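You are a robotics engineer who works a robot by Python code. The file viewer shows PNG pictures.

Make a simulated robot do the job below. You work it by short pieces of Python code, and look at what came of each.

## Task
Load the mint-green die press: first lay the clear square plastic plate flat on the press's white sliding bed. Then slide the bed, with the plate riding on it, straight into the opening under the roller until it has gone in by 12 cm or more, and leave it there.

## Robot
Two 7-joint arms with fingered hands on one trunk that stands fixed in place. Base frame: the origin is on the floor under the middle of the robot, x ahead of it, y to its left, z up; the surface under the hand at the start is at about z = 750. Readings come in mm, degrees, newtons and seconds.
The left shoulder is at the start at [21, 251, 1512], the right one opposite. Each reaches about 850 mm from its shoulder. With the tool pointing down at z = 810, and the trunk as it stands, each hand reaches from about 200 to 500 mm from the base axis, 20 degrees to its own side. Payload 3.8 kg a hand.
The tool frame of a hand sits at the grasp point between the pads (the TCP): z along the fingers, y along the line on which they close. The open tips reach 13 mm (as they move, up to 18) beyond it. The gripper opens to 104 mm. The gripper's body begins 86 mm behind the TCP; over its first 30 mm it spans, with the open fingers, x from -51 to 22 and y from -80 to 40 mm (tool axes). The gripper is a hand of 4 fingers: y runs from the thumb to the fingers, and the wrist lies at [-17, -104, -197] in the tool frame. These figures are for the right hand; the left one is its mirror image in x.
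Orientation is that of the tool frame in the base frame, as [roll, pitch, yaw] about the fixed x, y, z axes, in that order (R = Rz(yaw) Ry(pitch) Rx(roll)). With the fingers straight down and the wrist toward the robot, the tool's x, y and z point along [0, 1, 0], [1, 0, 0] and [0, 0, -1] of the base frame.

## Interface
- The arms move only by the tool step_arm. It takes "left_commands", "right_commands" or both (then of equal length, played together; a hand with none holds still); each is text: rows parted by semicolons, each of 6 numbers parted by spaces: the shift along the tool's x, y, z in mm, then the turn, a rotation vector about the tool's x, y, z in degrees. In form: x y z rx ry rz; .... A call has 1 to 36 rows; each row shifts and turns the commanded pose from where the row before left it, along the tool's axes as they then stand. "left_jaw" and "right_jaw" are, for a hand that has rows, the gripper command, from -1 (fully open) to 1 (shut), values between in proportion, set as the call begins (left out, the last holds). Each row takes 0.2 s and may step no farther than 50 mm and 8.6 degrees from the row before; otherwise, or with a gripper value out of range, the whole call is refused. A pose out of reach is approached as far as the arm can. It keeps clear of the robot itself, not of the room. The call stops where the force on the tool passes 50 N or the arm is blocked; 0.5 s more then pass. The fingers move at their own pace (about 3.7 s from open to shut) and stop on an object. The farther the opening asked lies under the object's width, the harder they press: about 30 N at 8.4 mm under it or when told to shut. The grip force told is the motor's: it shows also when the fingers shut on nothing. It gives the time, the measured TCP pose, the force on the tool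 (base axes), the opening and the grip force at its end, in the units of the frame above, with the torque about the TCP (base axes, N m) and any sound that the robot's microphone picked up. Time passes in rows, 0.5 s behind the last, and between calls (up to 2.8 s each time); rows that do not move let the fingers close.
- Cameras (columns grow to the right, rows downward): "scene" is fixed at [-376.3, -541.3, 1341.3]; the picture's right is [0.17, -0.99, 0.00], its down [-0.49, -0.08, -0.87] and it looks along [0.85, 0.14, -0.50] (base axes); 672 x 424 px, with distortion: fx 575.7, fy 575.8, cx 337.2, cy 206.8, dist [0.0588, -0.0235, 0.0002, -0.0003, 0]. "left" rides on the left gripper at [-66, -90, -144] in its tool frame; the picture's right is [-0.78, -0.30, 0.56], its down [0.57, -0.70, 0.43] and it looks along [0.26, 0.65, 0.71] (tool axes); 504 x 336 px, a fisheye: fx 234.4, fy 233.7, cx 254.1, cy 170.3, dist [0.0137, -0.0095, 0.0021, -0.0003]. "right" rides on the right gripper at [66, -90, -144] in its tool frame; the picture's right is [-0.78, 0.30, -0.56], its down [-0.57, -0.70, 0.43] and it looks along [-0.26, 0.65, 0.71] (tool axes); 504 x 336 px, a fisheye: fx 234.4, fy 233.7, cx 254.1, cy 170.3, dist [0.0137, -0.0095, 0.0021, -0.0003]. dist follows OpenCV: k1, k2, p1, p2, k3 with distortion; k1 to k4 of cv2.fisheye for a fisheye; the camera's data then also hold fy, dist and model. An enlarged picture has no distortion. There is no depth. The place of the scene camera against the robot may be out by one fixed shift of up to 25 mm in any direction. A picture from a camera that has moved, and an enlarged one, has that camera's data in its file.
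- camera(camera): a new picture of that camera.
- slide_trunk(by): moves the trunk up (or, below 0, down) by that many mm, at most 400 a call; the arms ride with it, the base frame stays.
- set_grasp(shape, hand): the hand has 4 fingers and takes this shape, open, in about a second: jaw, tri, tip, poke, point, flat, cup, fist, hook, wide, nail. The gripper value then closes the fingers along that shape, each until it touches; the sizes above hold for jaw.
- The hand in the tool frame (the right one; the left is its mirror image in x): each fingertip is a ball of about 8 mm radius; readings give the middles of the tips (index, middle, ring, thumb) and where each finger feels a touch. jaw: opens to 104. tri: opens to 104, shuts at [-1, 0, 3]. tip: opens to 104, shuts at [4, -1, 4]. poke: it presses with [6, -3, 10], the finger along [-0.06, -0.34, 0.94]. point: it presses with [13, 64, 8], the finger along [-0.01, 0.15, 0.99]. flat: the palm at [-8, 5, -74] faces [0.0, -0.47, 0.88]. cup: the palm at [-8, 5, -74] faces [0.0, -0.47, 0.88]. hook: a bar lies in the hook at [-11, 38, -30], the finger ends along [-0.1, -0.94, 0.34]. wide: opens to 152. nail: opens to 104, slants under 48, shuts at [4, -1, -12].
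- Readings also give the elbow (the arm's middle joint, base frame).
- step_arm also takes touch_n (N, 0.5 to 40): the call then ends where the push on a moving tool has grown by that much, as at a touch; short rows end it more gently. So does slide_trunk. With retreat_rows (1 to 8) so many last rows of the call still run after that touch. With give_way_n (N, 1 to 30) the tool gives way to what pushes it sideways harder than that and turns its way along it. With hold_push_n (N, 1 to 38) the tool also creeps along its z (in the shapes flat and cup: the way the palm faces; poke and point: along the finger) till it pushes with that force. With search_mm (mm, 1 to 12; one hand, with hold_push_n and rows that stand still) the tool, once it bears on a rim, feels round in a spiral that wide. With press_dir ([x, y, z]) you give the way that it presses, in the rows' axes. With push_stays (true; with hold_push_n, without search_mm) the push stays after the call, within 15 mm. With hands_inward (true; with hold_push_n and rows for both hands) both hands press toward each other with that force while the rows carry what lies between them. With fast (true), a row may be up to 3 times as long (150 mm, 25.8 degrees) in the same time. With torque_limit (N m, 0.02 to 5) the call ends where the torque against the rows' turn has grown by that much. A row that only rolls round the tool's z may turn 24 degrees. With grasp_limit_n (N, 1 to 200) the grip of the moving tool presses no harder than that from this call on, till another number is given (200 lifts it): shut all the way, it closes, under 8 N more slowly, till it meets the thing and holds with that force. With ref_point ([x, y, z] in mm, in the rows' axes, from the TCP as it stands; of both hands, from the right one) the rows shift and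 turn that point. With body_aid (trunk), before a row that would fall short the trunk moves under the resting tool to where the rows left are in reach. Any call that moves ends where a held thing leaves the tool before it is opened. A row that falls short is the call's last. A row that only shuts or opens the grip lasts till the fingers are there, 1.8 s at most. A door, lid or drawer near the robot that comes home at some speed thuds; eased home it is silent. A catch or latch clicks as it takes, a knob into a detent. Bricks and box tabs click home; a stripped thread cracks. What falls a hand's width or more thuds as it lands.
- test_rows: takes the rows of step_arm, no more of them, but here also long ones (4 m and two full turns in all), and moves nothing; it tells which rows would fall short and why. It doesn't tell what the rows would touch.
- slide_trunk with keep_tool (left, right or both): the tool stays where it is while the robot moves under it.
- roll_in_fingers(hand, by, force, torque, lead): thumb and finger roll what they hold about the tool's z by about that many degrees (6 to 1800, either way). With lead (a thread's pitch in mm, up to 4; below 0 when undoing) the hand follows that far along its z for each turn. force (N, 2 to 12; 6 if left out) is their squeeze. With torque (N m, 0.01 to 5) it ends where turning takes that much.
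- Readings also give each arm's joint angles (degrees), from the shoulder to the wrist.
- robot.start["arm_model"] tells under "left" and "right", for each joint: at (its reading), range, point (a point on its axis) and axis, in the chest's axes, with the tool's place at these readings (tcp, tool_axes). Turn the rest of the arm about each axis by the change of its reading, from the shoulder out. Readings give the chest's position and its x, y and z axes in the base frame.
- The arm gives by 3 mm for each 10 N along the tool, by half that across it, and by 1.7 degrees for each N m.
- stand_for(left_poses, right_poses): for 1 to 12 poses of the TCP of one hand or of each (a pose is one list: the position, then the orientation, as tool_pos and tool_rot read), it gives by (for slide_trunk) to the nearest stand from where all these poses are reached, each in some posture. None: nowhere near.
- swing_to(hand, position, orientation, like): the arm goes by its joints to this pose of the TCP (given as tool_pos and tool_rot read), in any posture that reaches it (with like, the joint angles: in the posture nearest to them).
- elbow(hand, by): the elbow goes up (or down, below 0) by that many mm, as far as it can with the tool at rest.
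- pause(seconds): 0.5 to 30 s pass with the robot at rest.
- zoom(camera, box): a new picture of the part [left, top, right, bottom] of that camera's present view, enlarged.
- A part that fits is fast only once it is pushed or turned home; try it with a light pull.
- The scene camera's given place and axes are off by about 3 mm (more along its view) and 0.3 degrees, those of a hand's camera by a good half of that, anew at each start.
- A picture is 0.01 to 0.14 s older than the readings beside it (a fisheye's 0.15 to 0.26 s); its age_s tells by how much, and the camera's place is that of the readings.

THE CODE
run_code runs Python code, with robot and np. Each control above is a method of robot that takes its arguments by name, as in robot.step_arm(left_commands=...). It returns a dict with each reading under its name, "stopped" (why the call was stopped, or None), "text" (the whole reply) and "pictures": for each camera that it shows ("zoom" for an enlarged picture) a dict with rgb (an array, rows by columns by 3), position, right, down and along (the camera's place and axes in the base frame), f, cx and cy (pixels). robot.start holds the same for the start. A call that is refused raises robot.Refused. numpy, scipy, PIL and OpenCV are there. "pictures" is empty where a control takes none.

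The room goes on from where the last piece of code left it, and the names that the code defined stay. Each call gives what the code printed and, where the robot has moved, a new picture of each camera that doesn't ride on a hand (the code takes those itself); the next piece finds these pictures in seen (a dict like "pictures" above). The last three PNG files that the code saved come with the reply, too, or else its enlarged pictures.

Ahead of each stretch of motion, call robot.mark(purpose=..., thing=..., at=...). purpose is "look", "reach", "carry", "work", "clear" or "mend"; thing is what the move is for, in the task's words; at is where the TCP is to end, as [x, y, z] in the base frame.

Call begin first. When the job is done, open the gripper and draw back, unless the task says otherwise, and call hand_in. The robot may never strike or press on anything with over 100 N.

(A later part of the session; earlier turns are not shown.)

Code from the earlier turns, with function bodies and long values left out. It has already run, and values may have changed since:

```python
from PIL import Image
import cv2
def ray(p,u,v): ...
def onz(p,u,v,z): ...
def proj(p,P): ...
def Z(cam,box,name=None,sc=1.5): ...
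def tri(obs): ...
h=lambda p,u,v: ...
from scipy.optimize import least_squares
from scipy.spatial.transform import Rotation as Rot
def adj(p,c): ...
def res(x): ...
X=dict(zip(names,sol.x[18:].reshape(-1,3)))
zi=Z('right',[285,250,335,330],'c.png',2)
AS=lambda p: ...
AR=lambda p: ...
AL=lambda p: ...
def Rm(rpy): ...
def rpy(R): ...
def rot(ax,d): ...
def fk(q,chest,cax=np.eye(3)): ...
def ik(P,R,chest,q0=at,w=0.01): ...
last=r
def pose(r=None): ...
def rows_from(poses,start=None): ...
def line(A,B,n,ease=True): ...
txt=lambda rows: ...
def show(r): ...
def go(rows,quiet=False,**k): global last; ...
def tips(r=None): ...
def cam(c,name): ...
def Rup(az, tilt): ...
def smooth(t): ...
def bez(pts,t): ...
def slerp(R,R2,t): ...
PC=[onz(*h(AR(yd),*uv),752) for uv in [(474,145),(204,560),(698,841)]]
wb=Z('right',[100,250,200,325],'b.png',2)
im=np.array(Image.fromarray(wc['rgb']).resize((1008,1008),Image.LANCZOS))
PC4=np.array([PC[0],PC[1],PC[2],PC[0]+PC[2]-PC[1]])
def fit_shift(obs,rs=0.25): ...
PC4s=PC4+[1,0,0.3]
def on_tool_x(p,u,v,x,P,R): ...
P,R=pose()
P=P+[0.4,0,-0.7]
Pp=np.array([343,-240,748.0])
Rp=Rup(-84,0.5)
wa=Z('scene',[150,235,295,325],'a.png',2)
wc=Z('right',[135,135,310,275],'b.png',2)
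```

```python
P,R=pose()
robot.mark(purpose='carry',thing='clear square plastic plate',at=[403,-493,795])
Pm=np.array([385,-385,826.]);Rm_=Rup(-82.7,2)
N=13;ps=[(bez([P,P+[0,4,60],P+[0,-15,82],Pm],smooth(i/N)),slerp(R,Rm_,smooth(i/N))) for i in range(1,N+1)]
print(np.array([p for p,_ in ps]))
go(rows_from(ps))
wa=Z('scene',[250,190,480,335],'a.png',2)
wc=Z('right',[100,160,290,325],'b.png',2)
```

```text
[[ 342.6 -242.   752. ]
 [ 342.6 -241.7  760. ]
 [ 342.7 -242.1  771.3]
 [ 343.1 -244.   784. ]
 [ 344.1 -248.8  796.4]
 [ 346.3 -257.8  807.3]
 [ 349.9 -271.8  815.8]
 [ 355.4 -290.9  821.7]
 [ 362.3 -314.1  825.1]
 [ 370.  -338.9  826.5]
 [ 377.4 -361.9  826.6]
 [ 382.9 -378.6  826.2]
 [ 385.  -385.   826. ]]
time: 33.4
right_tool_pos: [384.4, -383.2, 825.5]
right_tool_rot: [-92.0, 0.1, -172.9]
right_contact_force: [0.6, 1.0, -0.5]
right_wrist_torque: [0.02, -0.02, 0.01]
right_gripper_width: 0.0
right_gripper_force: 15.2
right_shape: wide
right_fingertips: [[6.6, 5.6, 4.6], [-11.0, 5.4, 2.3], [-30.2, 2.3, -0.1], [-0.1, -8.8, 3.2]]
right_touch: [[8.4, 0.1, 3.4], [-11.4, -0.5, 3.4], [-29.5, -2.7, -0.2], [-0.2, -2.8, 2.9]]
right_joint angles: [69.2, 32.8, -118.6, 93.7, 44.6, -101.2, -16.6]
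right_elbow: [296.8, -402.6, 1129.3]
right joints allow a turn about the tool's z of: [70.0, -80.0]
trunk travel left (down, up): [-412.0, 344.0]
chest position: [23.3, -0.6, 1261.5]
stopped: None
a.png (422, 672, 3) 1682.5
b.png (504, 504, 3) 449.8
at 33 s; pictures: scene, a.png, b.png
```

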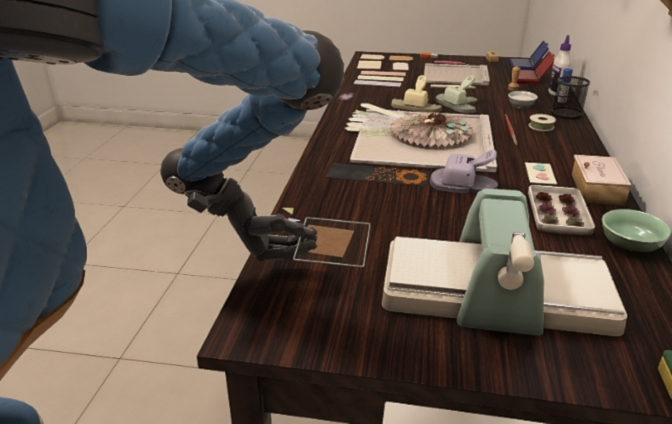

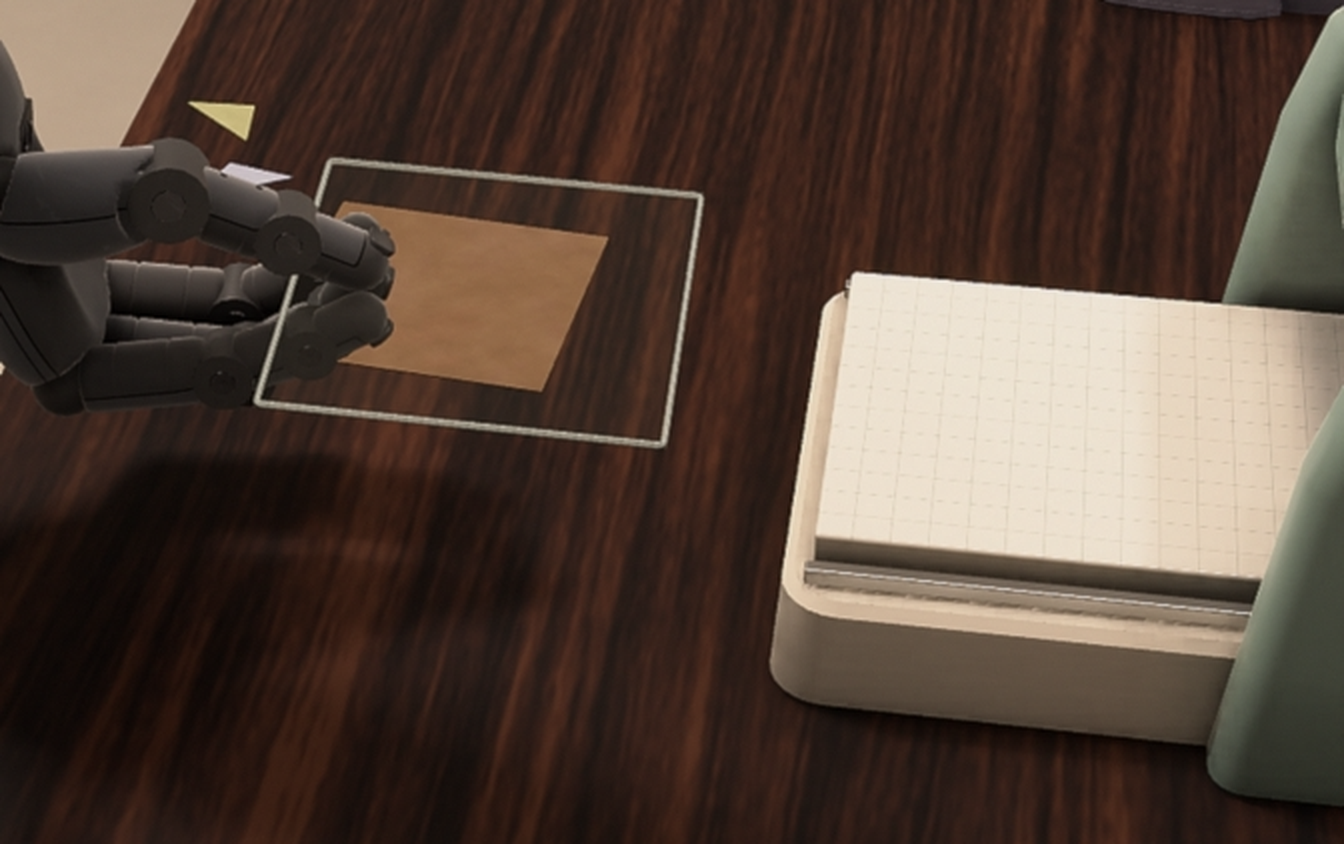

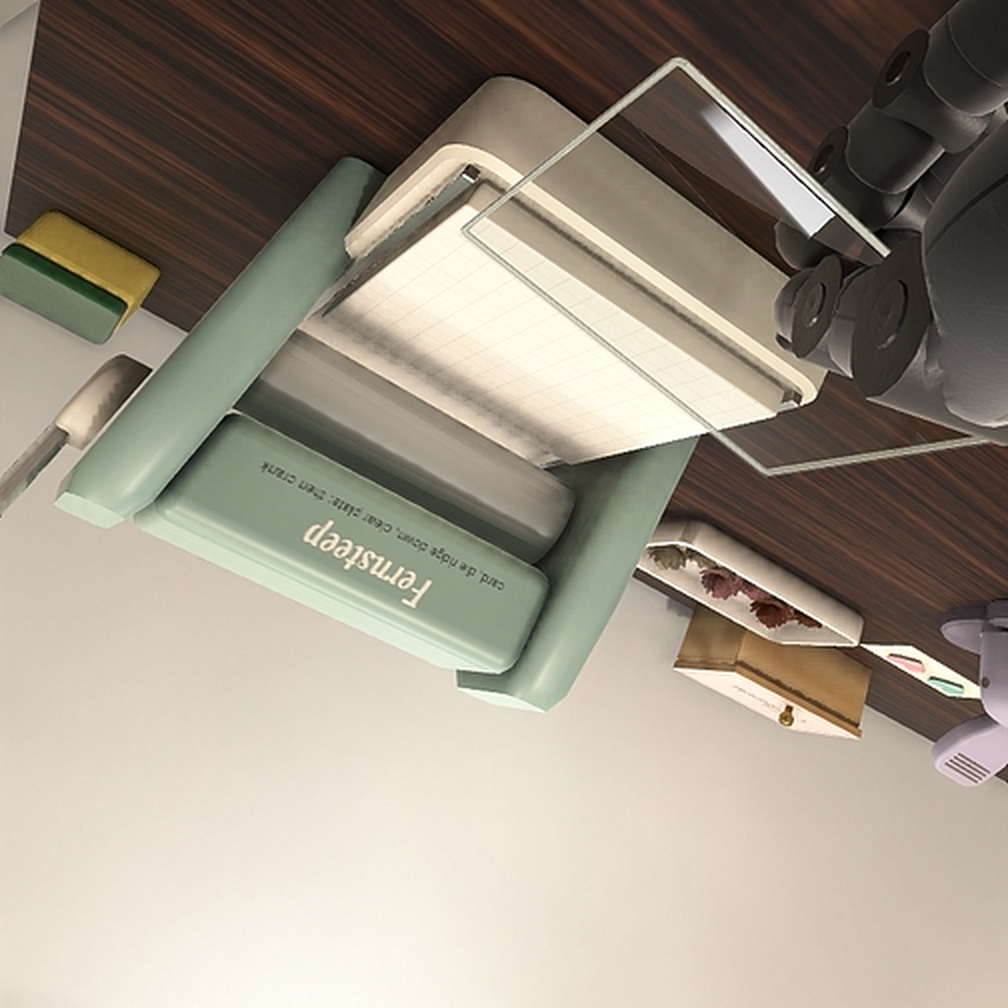

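```python
c_,e_=fit_shift([(h(wc,468,205),X['Bnear']),(h(wc,776,416),X['Bfar']),(h(wc,320,315),np.array([340.3,-678,794.2])),(h(wc,548,465),np.array([470,-677.6,794.1]))]);print(c_,e_)
W=adj(wc,c_);P,R=pose()
for a,b in [((259,402),(679,63)),((663,444),(464,232)),((700,196),(768,471))]: print(tri([h(AS(wa),*a),h(W,*b)]))
loc=np.array([[1,1,0],[-1,1,0],[-1,-1,0],[1,-1,0]])*53.6
def fit_plate(obs,c0):
    def f(x):
        Q=loc@Rot.from_rotvec(np.radians(x[3:])).as_matrix().T+x[:3]
        return np.concatenate([proj(p,Q[i])[0]-[u,v] for i,(p,u,v) in obs])
    so=least_squares(f,np.r_[c0,0,0,0]);return so.x,so.fun
pl,e=fit_plate([(0,h(AS(wa),331,161)),(1,h(AS(wa),259,402)),(2,h(AS(wa),663,444)),(3,h(AS(wa),700,196)),(1,h(W,679,63)),(2,h(W,464,232)),(3,h(W,768,471))],P+[0,-40,0]);print(pl,e,P,wc['position']-R@[66,-90,-144])
for n,uv,x in [('dip',(310,352),15),('pip',(222,380),20),('pip low',(225,408),20),('mcp low',(62,415),15)]:
    print(n,on_tool_x(*h(AS(wa),*uv),x,P+c_[:3],R))
print('base top edge',[onz(*h(W,*uv),780) for uv in [(520,170),(700,296)]],[onz(*h(AS(wa),*uv),780) for uv in [(820,320),(785,575)]])
print('bed bottom',tri([h(W,485,182),h(AS(wa),815,562)]))
```

```text
[-0.9 -0.8  6.8  0.2  0.3  1. ] [-1.1 -0.7 -2.9  0.1 -1.8  0.7  7.5  0.3]
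(array([ 333.5, -369.9,  824.3]), array([0.5, 0.5]))
(array([ 337.3, -477.1,  821.3]), array([0.1, 0.1]))
(array([ 447. , -473.7,  830.1]), array([0.2, 0.2]))
[ 389.2 -421.6  827.7    1.8   -5.5    2.2] [-1.3  0.8 -0.   0.9  0.4 -0.4 -1.2 -0.   0.2  1.6  1.6  0.2 -3.  -0.6] [ 384.4 -383.2  825.5] [ 385.  -381.   826.3]
dip [15.  14.  -9.2]
pip [ 20.   21.3 -32.8]
pip low [ 20.   30.6 -32. ]
mcp low [ 15.   39.5 -78. ]
base top edge [array([ 345.1, -507.8,  780. ]), array([ 417.8, -504.1,  780. ])] [array([ 463.4, -508.9,  780. ]), array([ 340.5, -510.2,  780. ])]
bed bottom (array([ 340.3, -517.9,  785.1]), array([0.3, 0.3]))
at 33 s; pictures: none, as the robot has not moved
```

```python
Bn2=np.array([340.3,-678,794.2])
def joint(sc,hc,bed,c0):
    def f(x):
        Q=loc@Rot.from_rotvec(np.radians(x[3:6])).as_matrix().T+x[:3];c=x[6:]
        r=[proj(p,Q[i])[0]-[u,v] for i,(p,u,v) in sc]+[proj(adj(p,c),Q[i])[0]-[u,v] for i,(p,u,v) in hc]+[proj(adj(p,c),Pw)[0]-[u,v] for (p,u,v),Pw in bed]
        return np.r_[np.concatenate(r),c[3:]/.25,c[:3]/10]
    so=least_squares(f,np.r_[c0,np.zeros(9)]);return so.x[:6],so.x[6:],so.fun[:-6]
pl,c_,e=joint([(0,h(AS(wa),331,161)),(1,h(AS(wa),259,402)),(2,h(AS(wa),663,444)),(3,h(AS(wa),700,196))],[(1,h(wc,679,63)),(2,h(wc,464,232)),(3,h(wc,768,471))],[(h(wc,468,205),X['Bnear']),(h(wc,776,416),X['Bfar']),(h(wc,320,315),Bn2)],P+[0,-40,0]);print(pl,c_,e)
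print(loc@Rot.from_rotvec(np.radians(pl[3:6])).as_matrix().T+pl[:3])
W=adj(wc,c_)
print('base top edge',[[onz(*h(W,*uv),z) for uv in [(520,170),(700,296)]] for z in (778,780)])
print('base foot',[onz(*h(W,*uv),750) for uv in [(560,100),(740,230)]])
```

```text
[ 389.5 -421.8  827.7    1.8   -5.4    1.8] [ 2.1 -3.3  3.2 -0.1 -0.   0.3] [ 0.   0.2 -0.2 -0.1 -0.  -0.4 -0.   0.2 -0.2 -0.   0.7  0.1 -0.6  0.1 -0.9 -0.9  0.7 -0.1  0.6  1.3]
[[ 441.1 -366.7  834.4]
 [ 334.4 -369.8  824.2]
 [ 337.9 -476.9  821. ]
 [ 444.6 -473.8  831.2]]
base top edge [[array([ 345.8, -512.2,  778. ]), array([ 419. , -510.1,  778. ])], [array([ 345.3, -508.7,  780. ]), array([ 417.5, -506.6,  780. ])]]
base foot [array([ 343. , -509.7,  750. ]), array([ 420.4, -505.4,  750. ])]
at 33 s; pictures: none, as the robot has not moved
```

```python
rv=lambda v:Rot.from_rotvec(np.radians(v)).as_matrix()
def actual_tcp(p,c,R): return p['position']+c[:3]-rv(c[3:])@R@[66,-90,-144]
Pa=actual_tcp(wc,c_,R);print(Pa)
D=rv([3,0,0.3])@rv(pl[3:]).T
Rt=D@R;off=D@(pl[:3]-Pa);print(off)
Pt=np.array([404.8-off[0],-488,807])
N=9;ps=[(bez([Pa,Pt+[0,25,18],Pt],smooth(i/N)),slerp(R,Rt,smooth(i/N))) for i in range(1,N+1)]
go(rows_from(ps,(Pa,R)))
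wa=Z('scene',[320,215,490,330],'a.png',2)
wc=Z('right',[100,160,290,325],'b.png',2)
```

```text
[ 387.9 -384.   829.8]
[  0.5 -37.8  -3. ]
time: 35.5
right_tool_pos: [400.4, -484.7, 803.0]
right_tool_rot: [-93.6, -4.8, -173.7]
right_contact_force: [0.3, -0.4, -1.1]
right_wrist_torque: [-0.02, -0.03, 0.03]
right_gripper_width: 0.0
right_gripper_force: 15.0
right_shape: wide
right_fingertips: [[6.6, 5.6, 4.6], [-11.0, 5.4, 2.3], [-30.2, 2.3, -0.1], [-0.1, -8.8, 3.2]]
right_touch: [[7.5, 0.6, 3.9], [-10.6, -1.1, 3.0], [-29.0, -2.8, -0.4], [-1.0, -3.2, 3.2]]
right_joint angles: [69.6, 41.0, -121.3, 84.0, 44.3, -87.2, -29.7]
right_elbow: [274.5, -444.1, 1141.2]
right joints allow a turn about the tool's z of: [170.0, -70.0]
trunk travel left (down, up): [-412.0, 344.0]
chest position: [23.2, -1.0, 1262.1]
stopped: None
a.png (422, 672, 3) 2121.0
b.png (504, 504, 3) 449.8
at 35 s; pictures: scene, a.png, b.png
```

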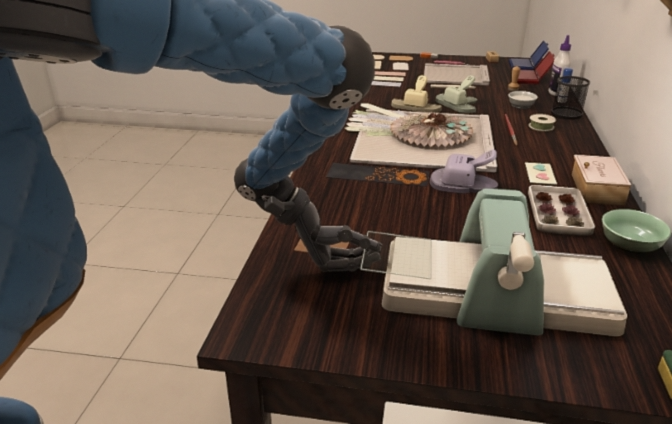

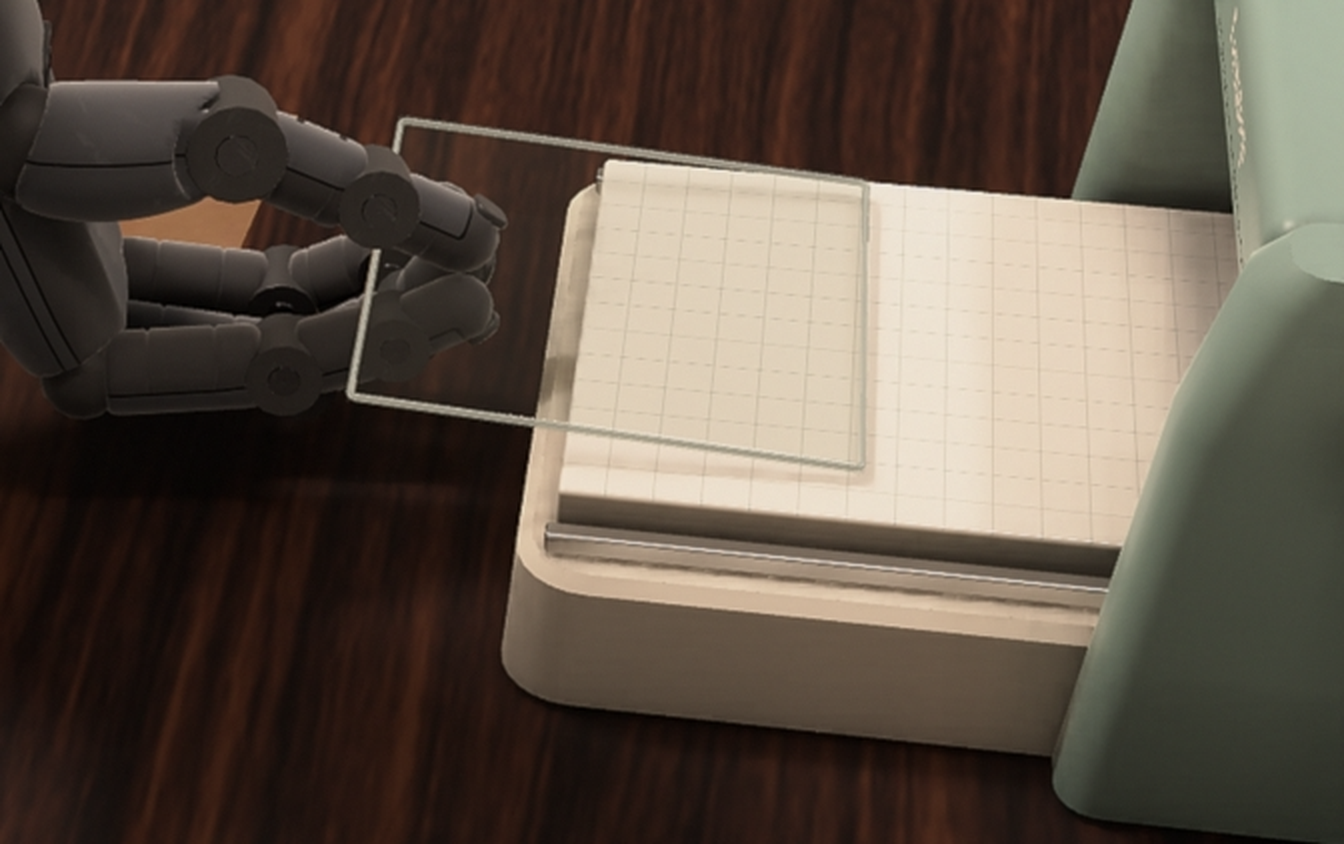

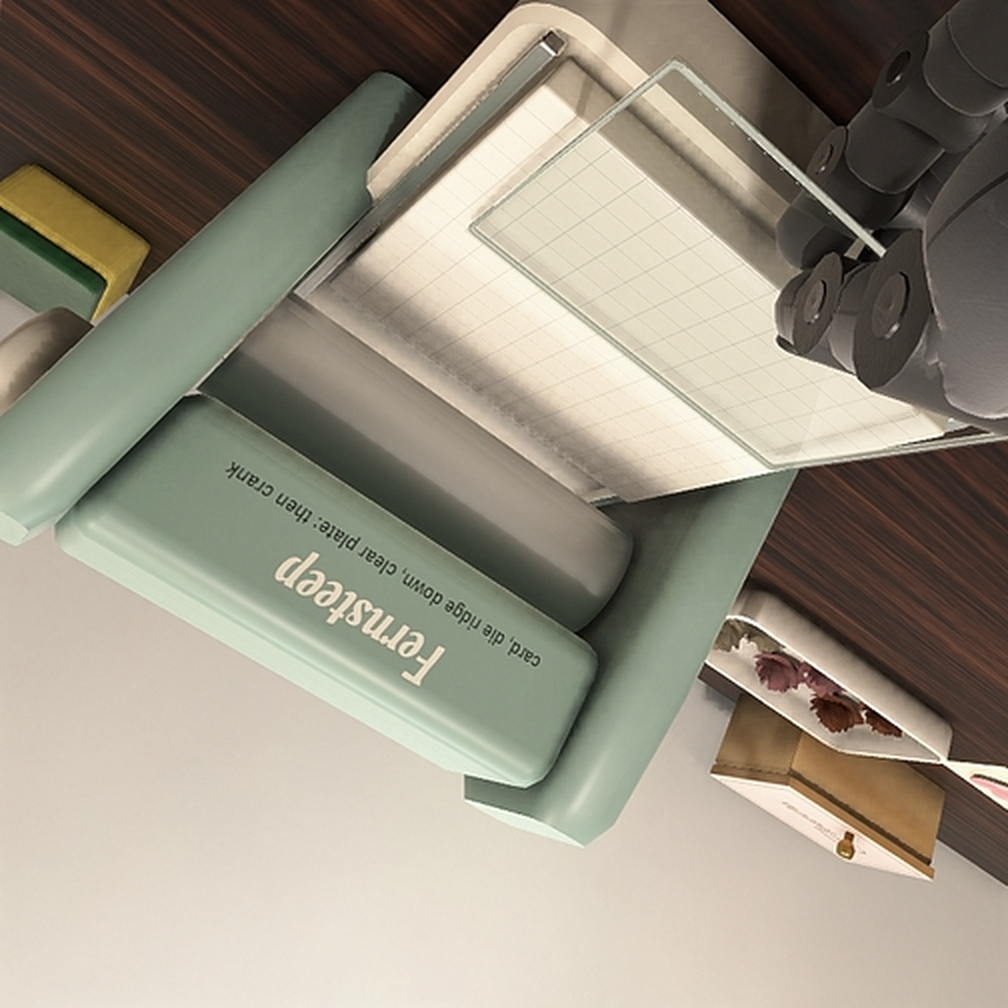

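```python
P,R=pose()
pl,c_,e=joint([(0,h(AS(wa),402,122)),(1,h(AS(wa),351,396)),(2,h(AS(wa),862,467)),(3,h(AS(wa),866,184))],[(1,h(wc,676,66)),(2,h(wc,472,227)),(3,h(wc,772,467))],[(h(wc,541,82),X['Bnear']),(h(wc,946,432),X['Bfar']),(h(wc,304,299),Bn2)],P+[0,-40,0]);print(pl,c_,e)
print(loc@rv(pl[3:]).T+pl[:3])
Pa=actual_tcp(wc,c_,R);print(Pa,Pa-P,tips()+Pa-P)
W=adj(wc,c_)
print('base top edge',[[onz(*h(W,*uv),z) for uv in [(600,33),(760,180)]] for z in (778,780)])
print('scene base top edge',[[onz(*h(AS(wa),*uv),z) for uv in [(565,215),(519,535)]] for z in (778,780)])
print('nail',on_tool_x(*h(AS(wa),499,322),6.6,Pa,R))
```

```text
[ 407.1 -525.1  801.5    4.7   -0.5    1.4] [ 2.1 -5.1  4.1  0.9 -0.6  0.4] [ 0.5 -1.   1.9 -0.9 -0.4  1.4 -1.6  1.2  1.1 -1.4 -1.4  2.   0.2  0.5 -2.6  0.3 -0.6  1.7  4.3 -3.1]
[[ 459.4 -470.4  806.4]
 [ 352.2 -473.   805.3]
 [ 354.9 -579.8  796.5]
 [ 462.  -577.2  797.6]]
[ 405.7 -489.   805.8] [ 5.3 -4.3  2.8] [[ 399.1 -494.   800.5]
 [ 416.3 -489.8  799.4]
 [ 435.4 -485.5  801. ]
 [ 406.9 -492.7  814.4]]
base top edge [[array([ 341.9, -511.8,  778. ]), array([ 390.9, -512. ,  778. ])], [array([ 341.8, -509.6,  780. ]), array([ 390. , -509.8,  780. ])]]
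scene base top edge [[array([ 468.3, -508.7,  778. ]), array([ 345. , -509.6,  778. ])], [array([ 465.3, -508.9,  780. ]), array([ 342.5, -509.8,  780. ])]]
nail [ 6.6 11.6 10.3]
at 35 s; pictures: none, as the robot has not moved
```

```python
pl,c_,e=joint([(0,h(AS(wa),402,122)),(1,h(AS(wa),351,396)),(2,h(AS(wa),862,467)),(3,h(AS(wa),866,184))],[(1,h(wc,676,66)),(2,h(wc,472,227)),(3,h(wc,772,467))],[(h(wc,541,82),X['Bnear']),(h(wc,946,432),X['Bfar'])],P+[0,-40,0]);print(pl,c_,e)
print(loc@rv(pl[3:]).T+pl[:3])
Pa=actual_tcp(wc,c_,R);print(Pa,Pa-P,tips()+Pa-P)
W=adj(wc,c_)
print([onz(*h(W,*uv),794.2) for uv in [(304,299),(541,82),(946,432),(625,503)]])
print('nail',on_tool_x(*h(AS(wa),499,322),6.6,Pa,R))
```

```text
[ 406.4 -525.1  802.2    3.9   -0.5    1.1] [ 3.1 -0.7  3.6 -0.1 -0.1  0. ] [ 0.9 -0.4  1.1 -0.6 -0.6 -0.  -0.7 -0.1  0.1 -1.1  0.1  0.8 -0.3 -0.6  0.3  0.5 -0.4  0.8]
[[ 458.9 -470.6  806.3]
 [ 351.7 -472.7  805.4]
 [ 353.9 -579.6  798.1]
 [ 461.  -577.5  799. ]]
[ 405.  -487.1  807.2] [ 4.6 -2.4  4.2] [[ 398.4 -492.1  801.9]
 [ 415.6 -487.9  800.8]
 [ 434.7 -483.6  802.4]
 [ 406.2 -490.7  815.7]]
[array([ 338. , -700.7,  794.2]), array([ 339.1, -518.1,  794.2]), array([ 468.4, -516.7,  794.2]), array([ 468.9, -678.7,  794.2])]
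nail [ 6.6 12.4 12.3]
at 35 s; pictures: none, as the robot has not moved
```

```python
Rt=rv([-2.5,0.4,-0.7])@R
Pt=Pa+[-1.2,-6.5,-7.5]
ps=[(bez([Pa,Pa+[-1.2,-6.5,0],Pt],t),slerp(R,Rt,min(1,t*1.3))) for t in (.2,.4,.6,.8,1)]
go(rows_from(ps,(Pa,R)),touch_n=3)
wa=Z('scene',[320,215,490,330],'a.png',2)
wc=Z('right',[100,140,300,325],'b.png',2)
```

```text
time: 37.0
right_tool_pos: [399.1, -494.5, 795.3]
right_tool_rot: [-91.4, -6.0, -174.8]
right_contact_force: [-0.9, -0.3, 0.7]
right_wrist_torque: [0.03, 0.02, 0.01]
right_gripper_width: 0.0
right_gripper_force: 14.9
right_shape: wide
right_fingertips: [[6.6, 5.6, 4.6], [-11.0, 5.4, 2.3], [-30.2, 2.3, -0.1], [-0.1, -8.8, 3.2]]
right_touch: [[7.5, 0.9, 4.6], [-10.2, -1.1, 3.1], [-29.1, -3.4, 0.0], [-0.2, -2.3, 3.2]]
right_joint angles: [67.9, 39.2, -121.6, 79.7, 44.5, -87.3, -30.4]
right_elbow: [275.6, -436.7, 1134.3]
right joints allow a turn about the tool's z of: [160.0, -60.0]
trunk travel left (down, up): [-412.0, 344.0]
chest position: [23.1, -1.0, 1262.1]
stopped: None
a.png (422, 672, 3) 2121.0
b.png (504, 504, 3) 430.0
at 37 s; pictures: scene, a.png, b.png
```

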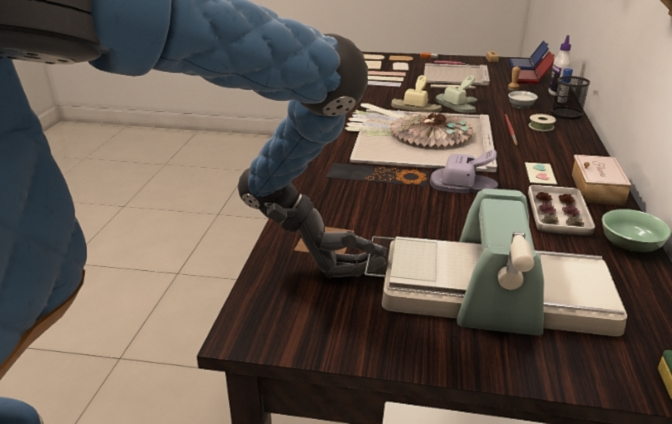

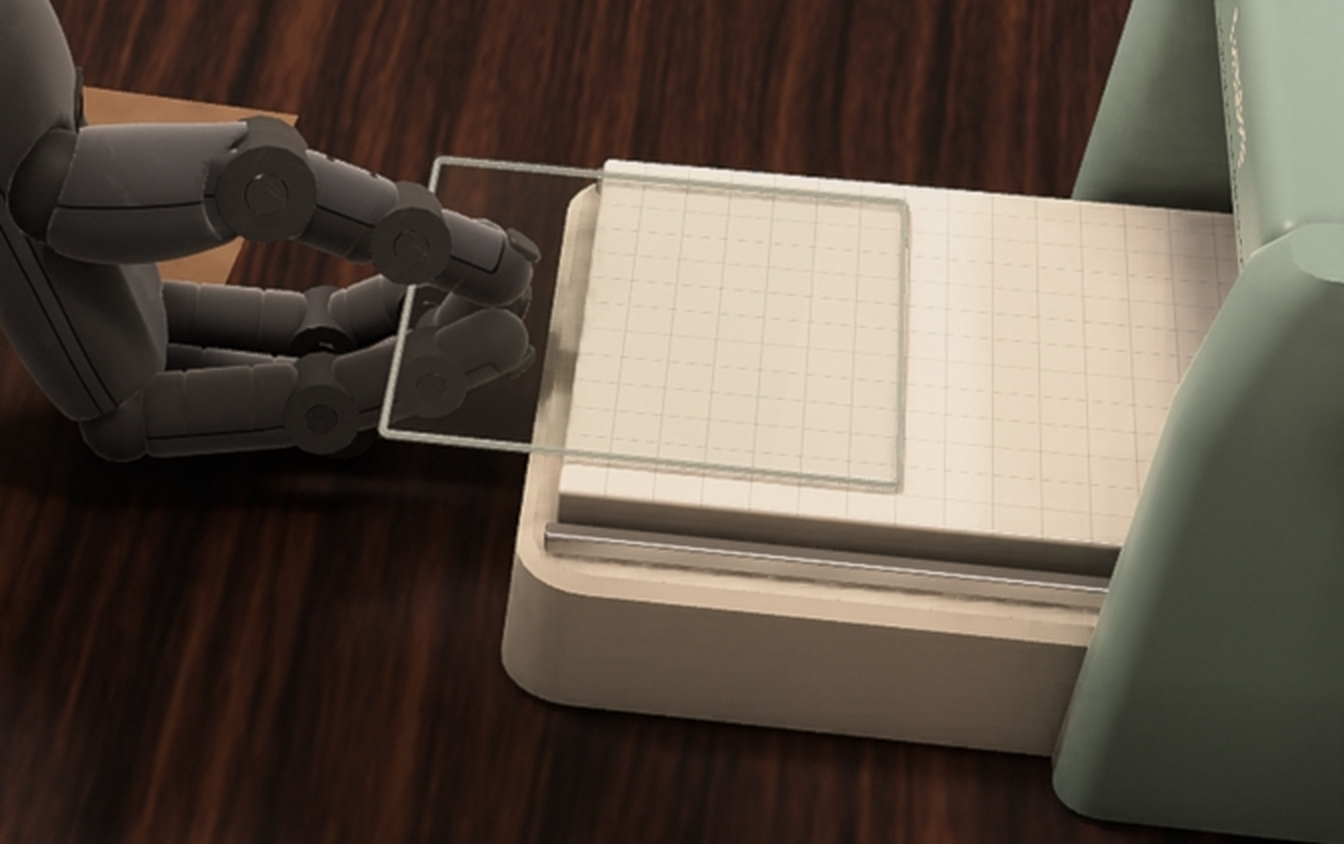

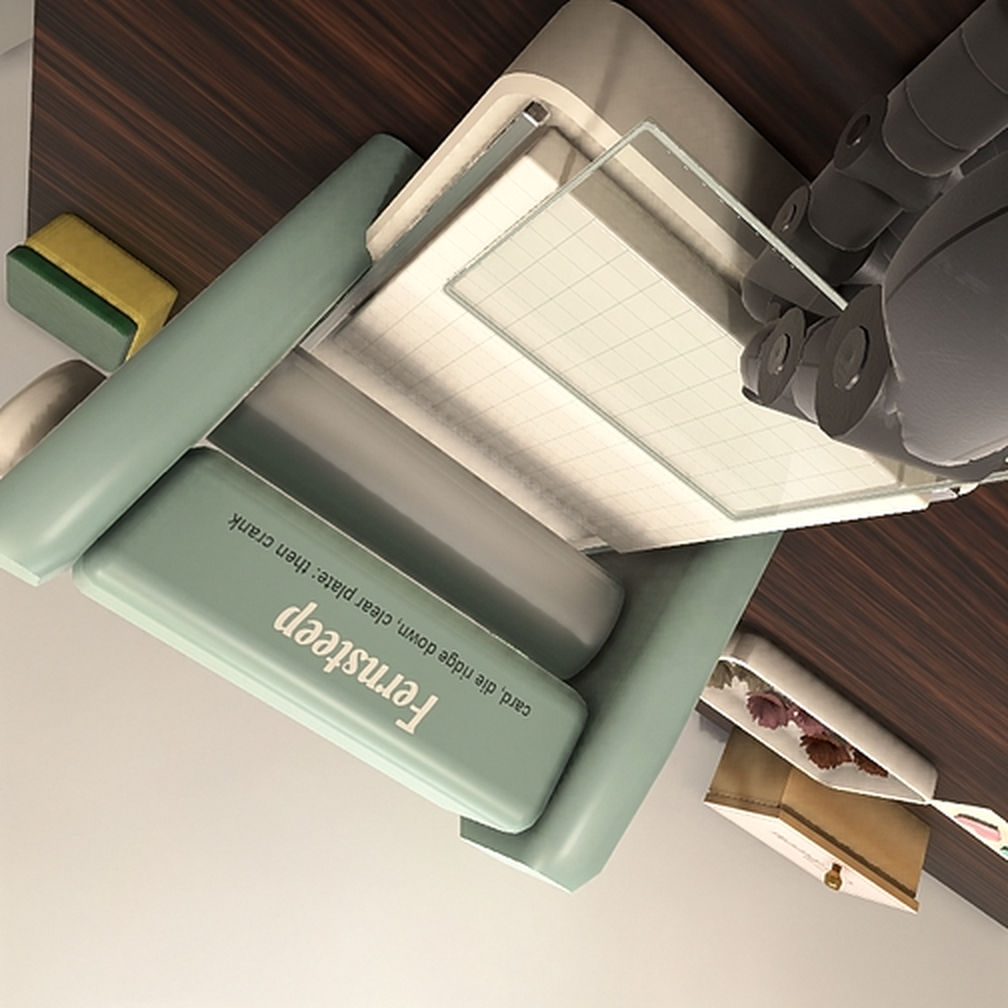

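```python
P,R=pose()
pl,c_,e=joint([(0,h(AS(wa),439,160)),(1,h(AS(wa),383,433)),(2,h(AS(wa),899,487)),(3,h(AS(wa),907,202))],[(1,h(wc,646,124)),(2,h(wc,447,287)),(3,h(wc,737,517))],[(h(wc,527,154),X['Bnear']),(h(wc,928,507),X['Bfar'])],P+[0,-40,0]);print(pl,c_,e)
Pa=actual_tcp(wc,c_,R);print(Pa)
if pl[1]<-529 and pl[2]<799.5:
    robot.mark(purpose='clear',thing='clear square plastic plate',at=list(P+[0,40,0]))
    go(rows_from([(P+[0,0.5,-0.8],R),(P+[0,1,-1.5],R)]),right_jaw=1-2*14/152)
wa=Z('scene',[320,215,490,330],'a.png',2)
wc=Z('right',[100,140,300,325],'b.png',2)
```

```text
[ 403.7 -533.4  797.2    0.6   -0.1    0.3] [ 2.8  0.7  4.7 -0.1 -0.   0. ] [ 0.6 -0.2  1.5  0.1 -1.  -0.3 -1.5  0.9  0.1 -0.1  0.5  0.5 -1.4  0.4 -0.2 -0.   0.7 -0.5]
[ 403.2 -494.9  799.4]
time: 38.7
right_tool_pos: [401.0, -494.7, 799.5]
right_tool_rot: [-91.5, -5.7, -174.9]
right_contact_force: [-2.3, -5.4, 22.3]
right_wrist_torque: [0.47, -0.01, 0.05]
right_gripper_width: 13.5
right_gripper_force: 0.0
right_shape: wide
right_fingertips: [[7.8, 15.4, 4.2], [-10.8, 12.0, 3.4], [-30.3, 14.4, -0.5], [-0.3, -15.4, 2.9]]
right_touch: [-, [-11.5, 49.8, -30.2], [-34.9, 48.3, -35.4], -]
right_joint angles: [68.3, 39.8, -121.3, 80.1, 44.5, -87.4, -30.6]
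right_elbow: [272.6, -435.2, 1137.5]
right joints allow a turn about the tool's z of: [160.0, -60.0]
trunk travel left (down, up): [-412.0, 344.0]
chest position: [22.5, -0.3, 1262.6]
stopped: None
a.png (422, 672, 3) 2121.0
b.png (504, 504, 3) 430.0
at 39 s; pictures: scene, a.png, b.png
```

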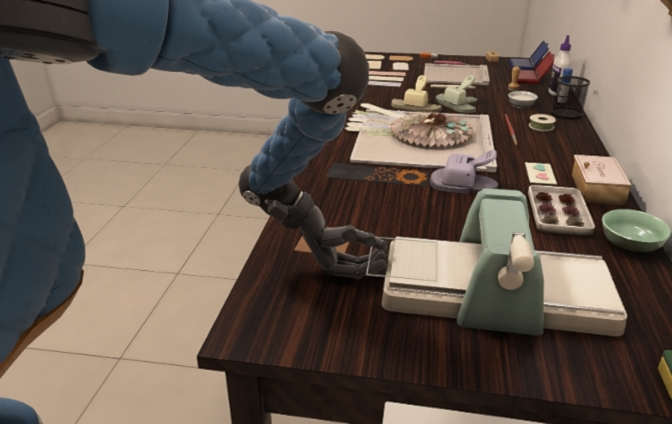

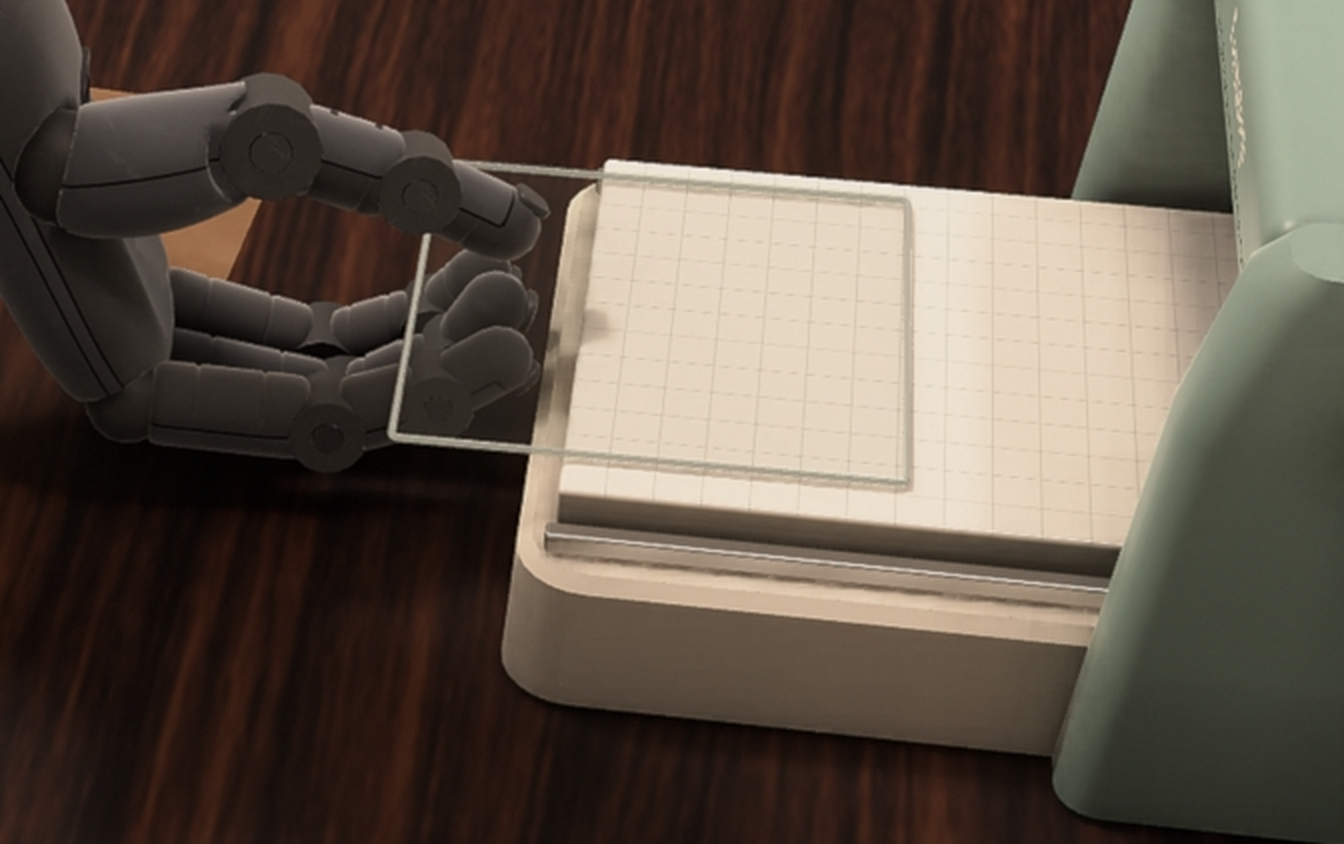

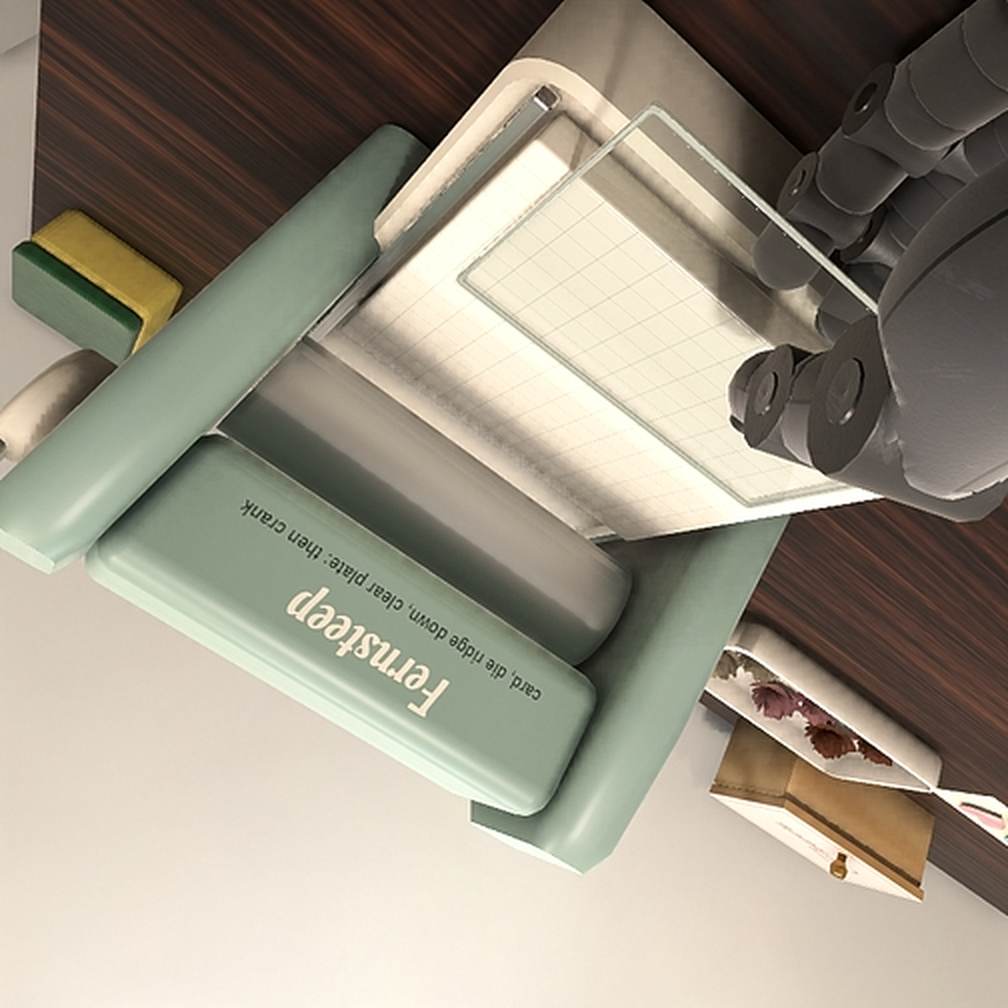

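```python
P,R=pose();Pc_=P+[-1.5,1,-5.5]   # commanded pose lies under the measured one
piv=np.array([0,15,4.]);T0=Pc_+R@piv
Ra=Rup(-84,14)@rot('z',-1.5)
ps=[]
for t,d in [(.4,[0,1,1.5]),(.8,[0,2.5,2.5]),(1,[0,7,3]),(1,[0,16,3]),(1,[0,27,3]),(1,[0,37,4])]:
    r_=slerp(R,Ra,t);ps.append((T0+d-r_@piv,r_))
Rpt=Rup(-84,8);tipc=np.array([13,63,0.])
Pe=np.array([403,-450,804])-Rpt@tipc;Pb=ps[-1][0]
for t in (.15,.35,.6,.8,.94,1): ps.append((bez([Pb,Pb+[0,14,15],Pe],t),slerp(Ra,Rpt,t)))
for p_,r_ in ps: print(p_,'tip',p_+r_@[8,15.4,4],'mid',(p_+r_@[-11,15,4])[2].round(1),'kn',(p_+r_@[-11.5,51,-30])[2].round(1),(p_+r_@[-35,49,-35])[2].round(1))
```

```text
[ 399.2 -494.1  795.8] tip [ 390.4 -497.2  780.6] mid 779.7 kn 747.8 748.7
[ 398.9 -493.9  797. ] tip [ 390.4 -495.7  781.4] mid 781.0 kn 752.5 754.5
[ 398.7 -490.1  797.5] tip [ 390.4 -491.2  781.8] mid 781.7 kn 755.0 757.5
[ 398.7 -481.1  797.5] tip [ 390.4 -482.2  781.8] mid 781.7 kn 755.0 757.5
[ 398.7 -470.1  797.5] tip [ 390.4 -471.2  781.8] mid 781.7 kn 755.0 757.5
[ 398.7 -460.1  798.5] tip [ 390.4 -461.2  782.8] mid 782.7 kn 756.0 758.5
[ 399.1 -456.5  803.8] tip [ 390.9 -457.8  788.1] mid 788.1 kn 760.7 763.3
[ 400.9 -453.4  813.6] tip [ 392.8 -455.1  797.9] mid 798.0 kn 769.7 772.3
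[ 405.2 -452.4  830.1] tip [ 397.2 -454.4  814.3] mid 814.5 kn 785.3 787.9
[ 410.3 -453.9  846.7] tip [ 402.4 -456.2  830.9] mid 831.2 kn 801.1 803.8
[ 414.7 -456.1  860.2] tip [ 406.9 -458.7  844.4] mid 844.7 kn 814.1 816.7
[ 416.8 -457.4  866.4] tip [ 409.1 -460.   850.6] mid 851.0 kn 820.1 822.7
at 39 s; pictures: none, as the robot has not moved
```

```python
rows=rows_from(ps,(Pc_,R))
go(rows[:3]);print(tips())
if not last['stopped'] and tips()[:3,2].max()<784.5 and abs(last['right_contact_force'][2])<3:
    go(rows[3:],quiet=True);print(last['stopped'],last['right_tool_pos'])
    if not last['stopped']:
        robot.mark(purpose='reach',thing='clear square plastic plate',at=[417,-478,865])
        last=robot.set_grasp(shape='point',hand='right');show(last);print(tips())
wa=Z('scene',[300,170,490,330],'a.png',2)
wc=Z('right',[130,90,320,290],'b.png',2)
```

```text
time: 39.8
right_tool_pos: [399.7, -489.9, 797.2]
right_tool_rot: [-104.0, -1.3, -173.6]
right_contact_force: [0.1, -2.8, 6.2]
right_wrist_torque: [0.12, -0.04, 0.01]
right_gripper_width: 18.1
right_gripper_force: 0.1
right_shape: wide
right_fingertips: [[7.8, 15.4, 4.2], [-10.5, 23.4, 5.4], [-30.9, 15.5, 1.4], [-0.3, -15.4, 2.9]]
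right_touch: [-, [-11.0, 56.2, -29.8], -, -]
right_joint angles: [71.0, 48.3, -118.0, 89.7, 44.8, -79.0, -31.5]
right_elbow: [250.7, -475.0, 1158.2]
right joints allow a turn about the tool's z of: [190.0, -90.0]
trunk travel left (down, up): [-412.0, 344.0]
chest position: [23.8, -1.6, 1262.7]
stopped: None
[[ 391.6 -491.2  781.4]
 [ 409.5 -488.4  773. ]
 [ 429.8 -484.1  781.1]
 [ 401.  -496.3  811.4]]
a.png (422, 672, 3) 1523.3
b.png (504, 504, 3) 493.2
at 40 s; pictures: scene, a.png, b.png
```

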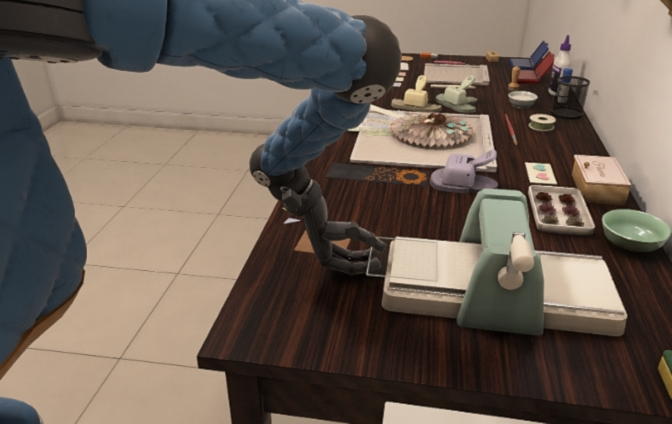

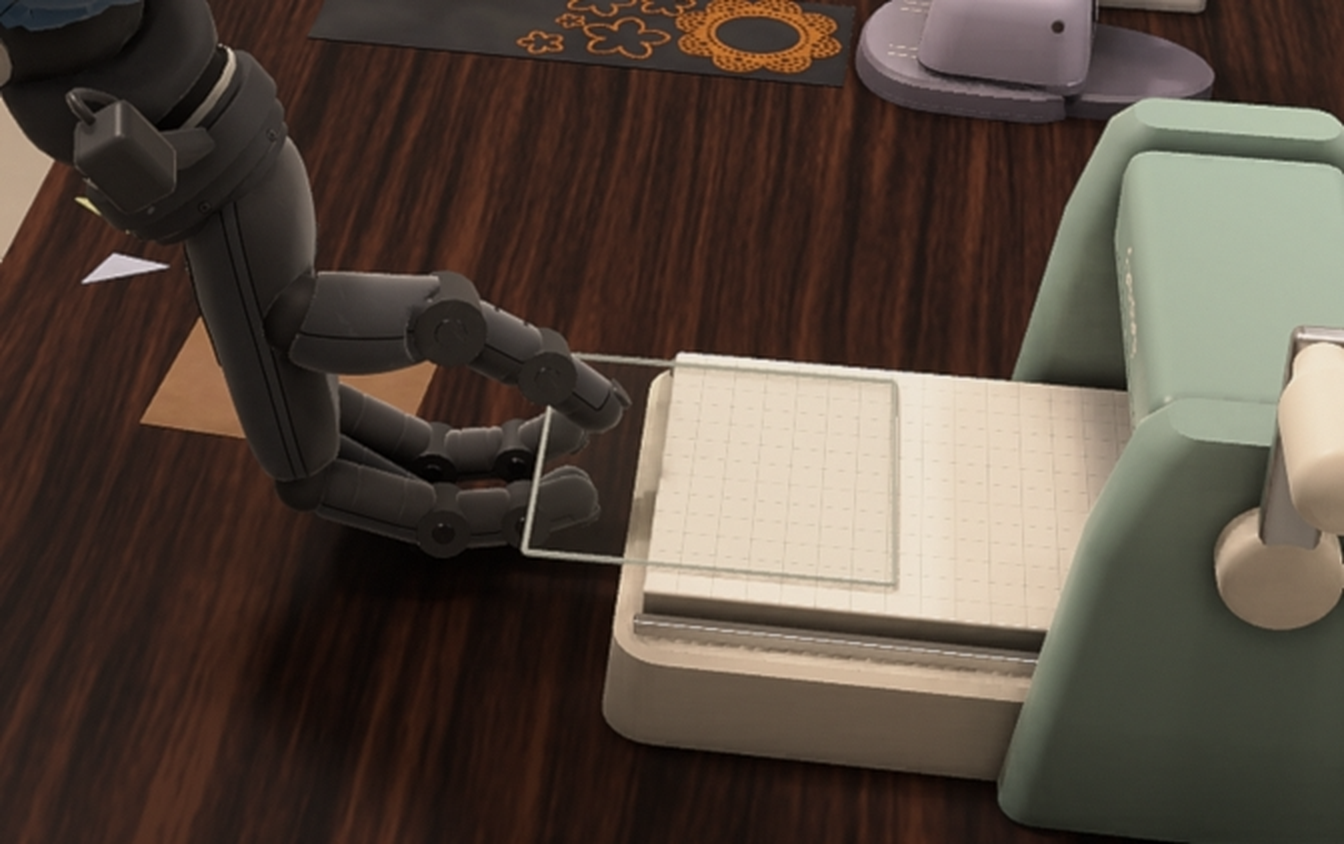

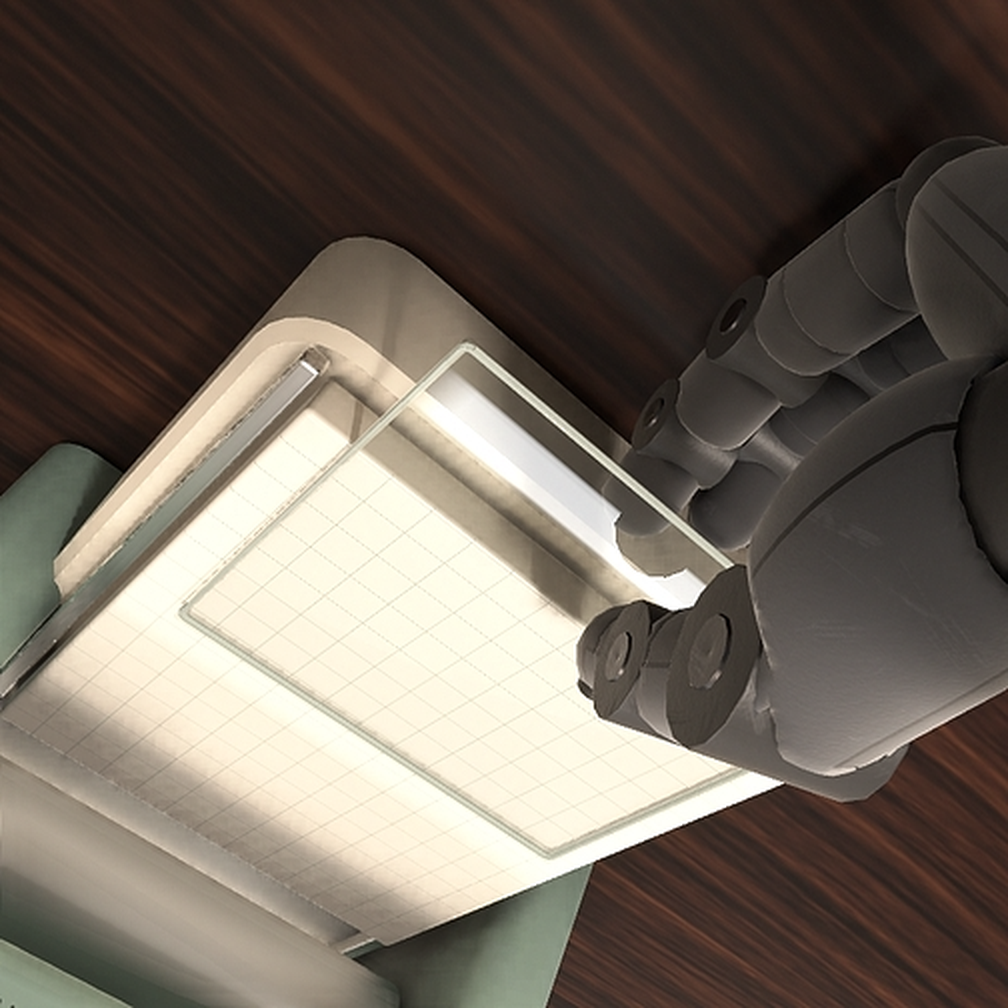

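```python
ps2=[(p_+[0,0,2.2*(i<5)],r_) for i,(p_,r_) in enumerate(ps[3:])]
go(rows_from(ps2,ps[2]),quiet=True);print(last['stopped'],last['right_tool_pos'])
if not last['stopped']:
    robot.mark(purpose='reach',thing='clear square plastic plate',at=[417,-478,865])
    last=robot.set_grasp(shape='point',hand='right');show(last);print(tips())
wa=Z('scene',[300,170,490,330],'a.png',2)
wc=Z('right',[130,90,320,290],'b.png',2)
```

```text
None [417.3, -455.7, 865.8]
time: 43.6
right_tool_pos: [416.9, -455.8, 865.6]
right_tool_rot: [-97.9, -0.1, -173.6]
right_contact_force: [0.4, 0.4, 0.7]
right_wrist_torque: [0.01, -0.03, 0.0]
right_gripper_width: 0.0
right_gripper_force: 0.1
right_shape: point
right_fingertips: [[13.2, 64.4, -0.8], [-10.7, -6.9, -54.0], [-30.6, -10.3, -57.3], [21.2, 31.7, -27.6]]
right_joint angles: [77.2, 45.9, -117.3, 97.1, 46.1, -92.8, -28.3]
right_elbow: [268.6, -462.6, 1182.3]
trunk travel left (down, up): [-412.0, 344.0]
chest position: [24.3, -1.7, 1262.8]
stopped: None
[[ 402.6 -447.7  801.9]
 [ 421.7 -402.4  879.8]
 [ 441.2 -397.4  883.6]
 [ 392.3 -426.7  838. ]]
a.png (422, 672, 3) 1523.3
b.png (504, 504, 3) 493.2
at 44 s; pictures: scene, a.png, b.png
```

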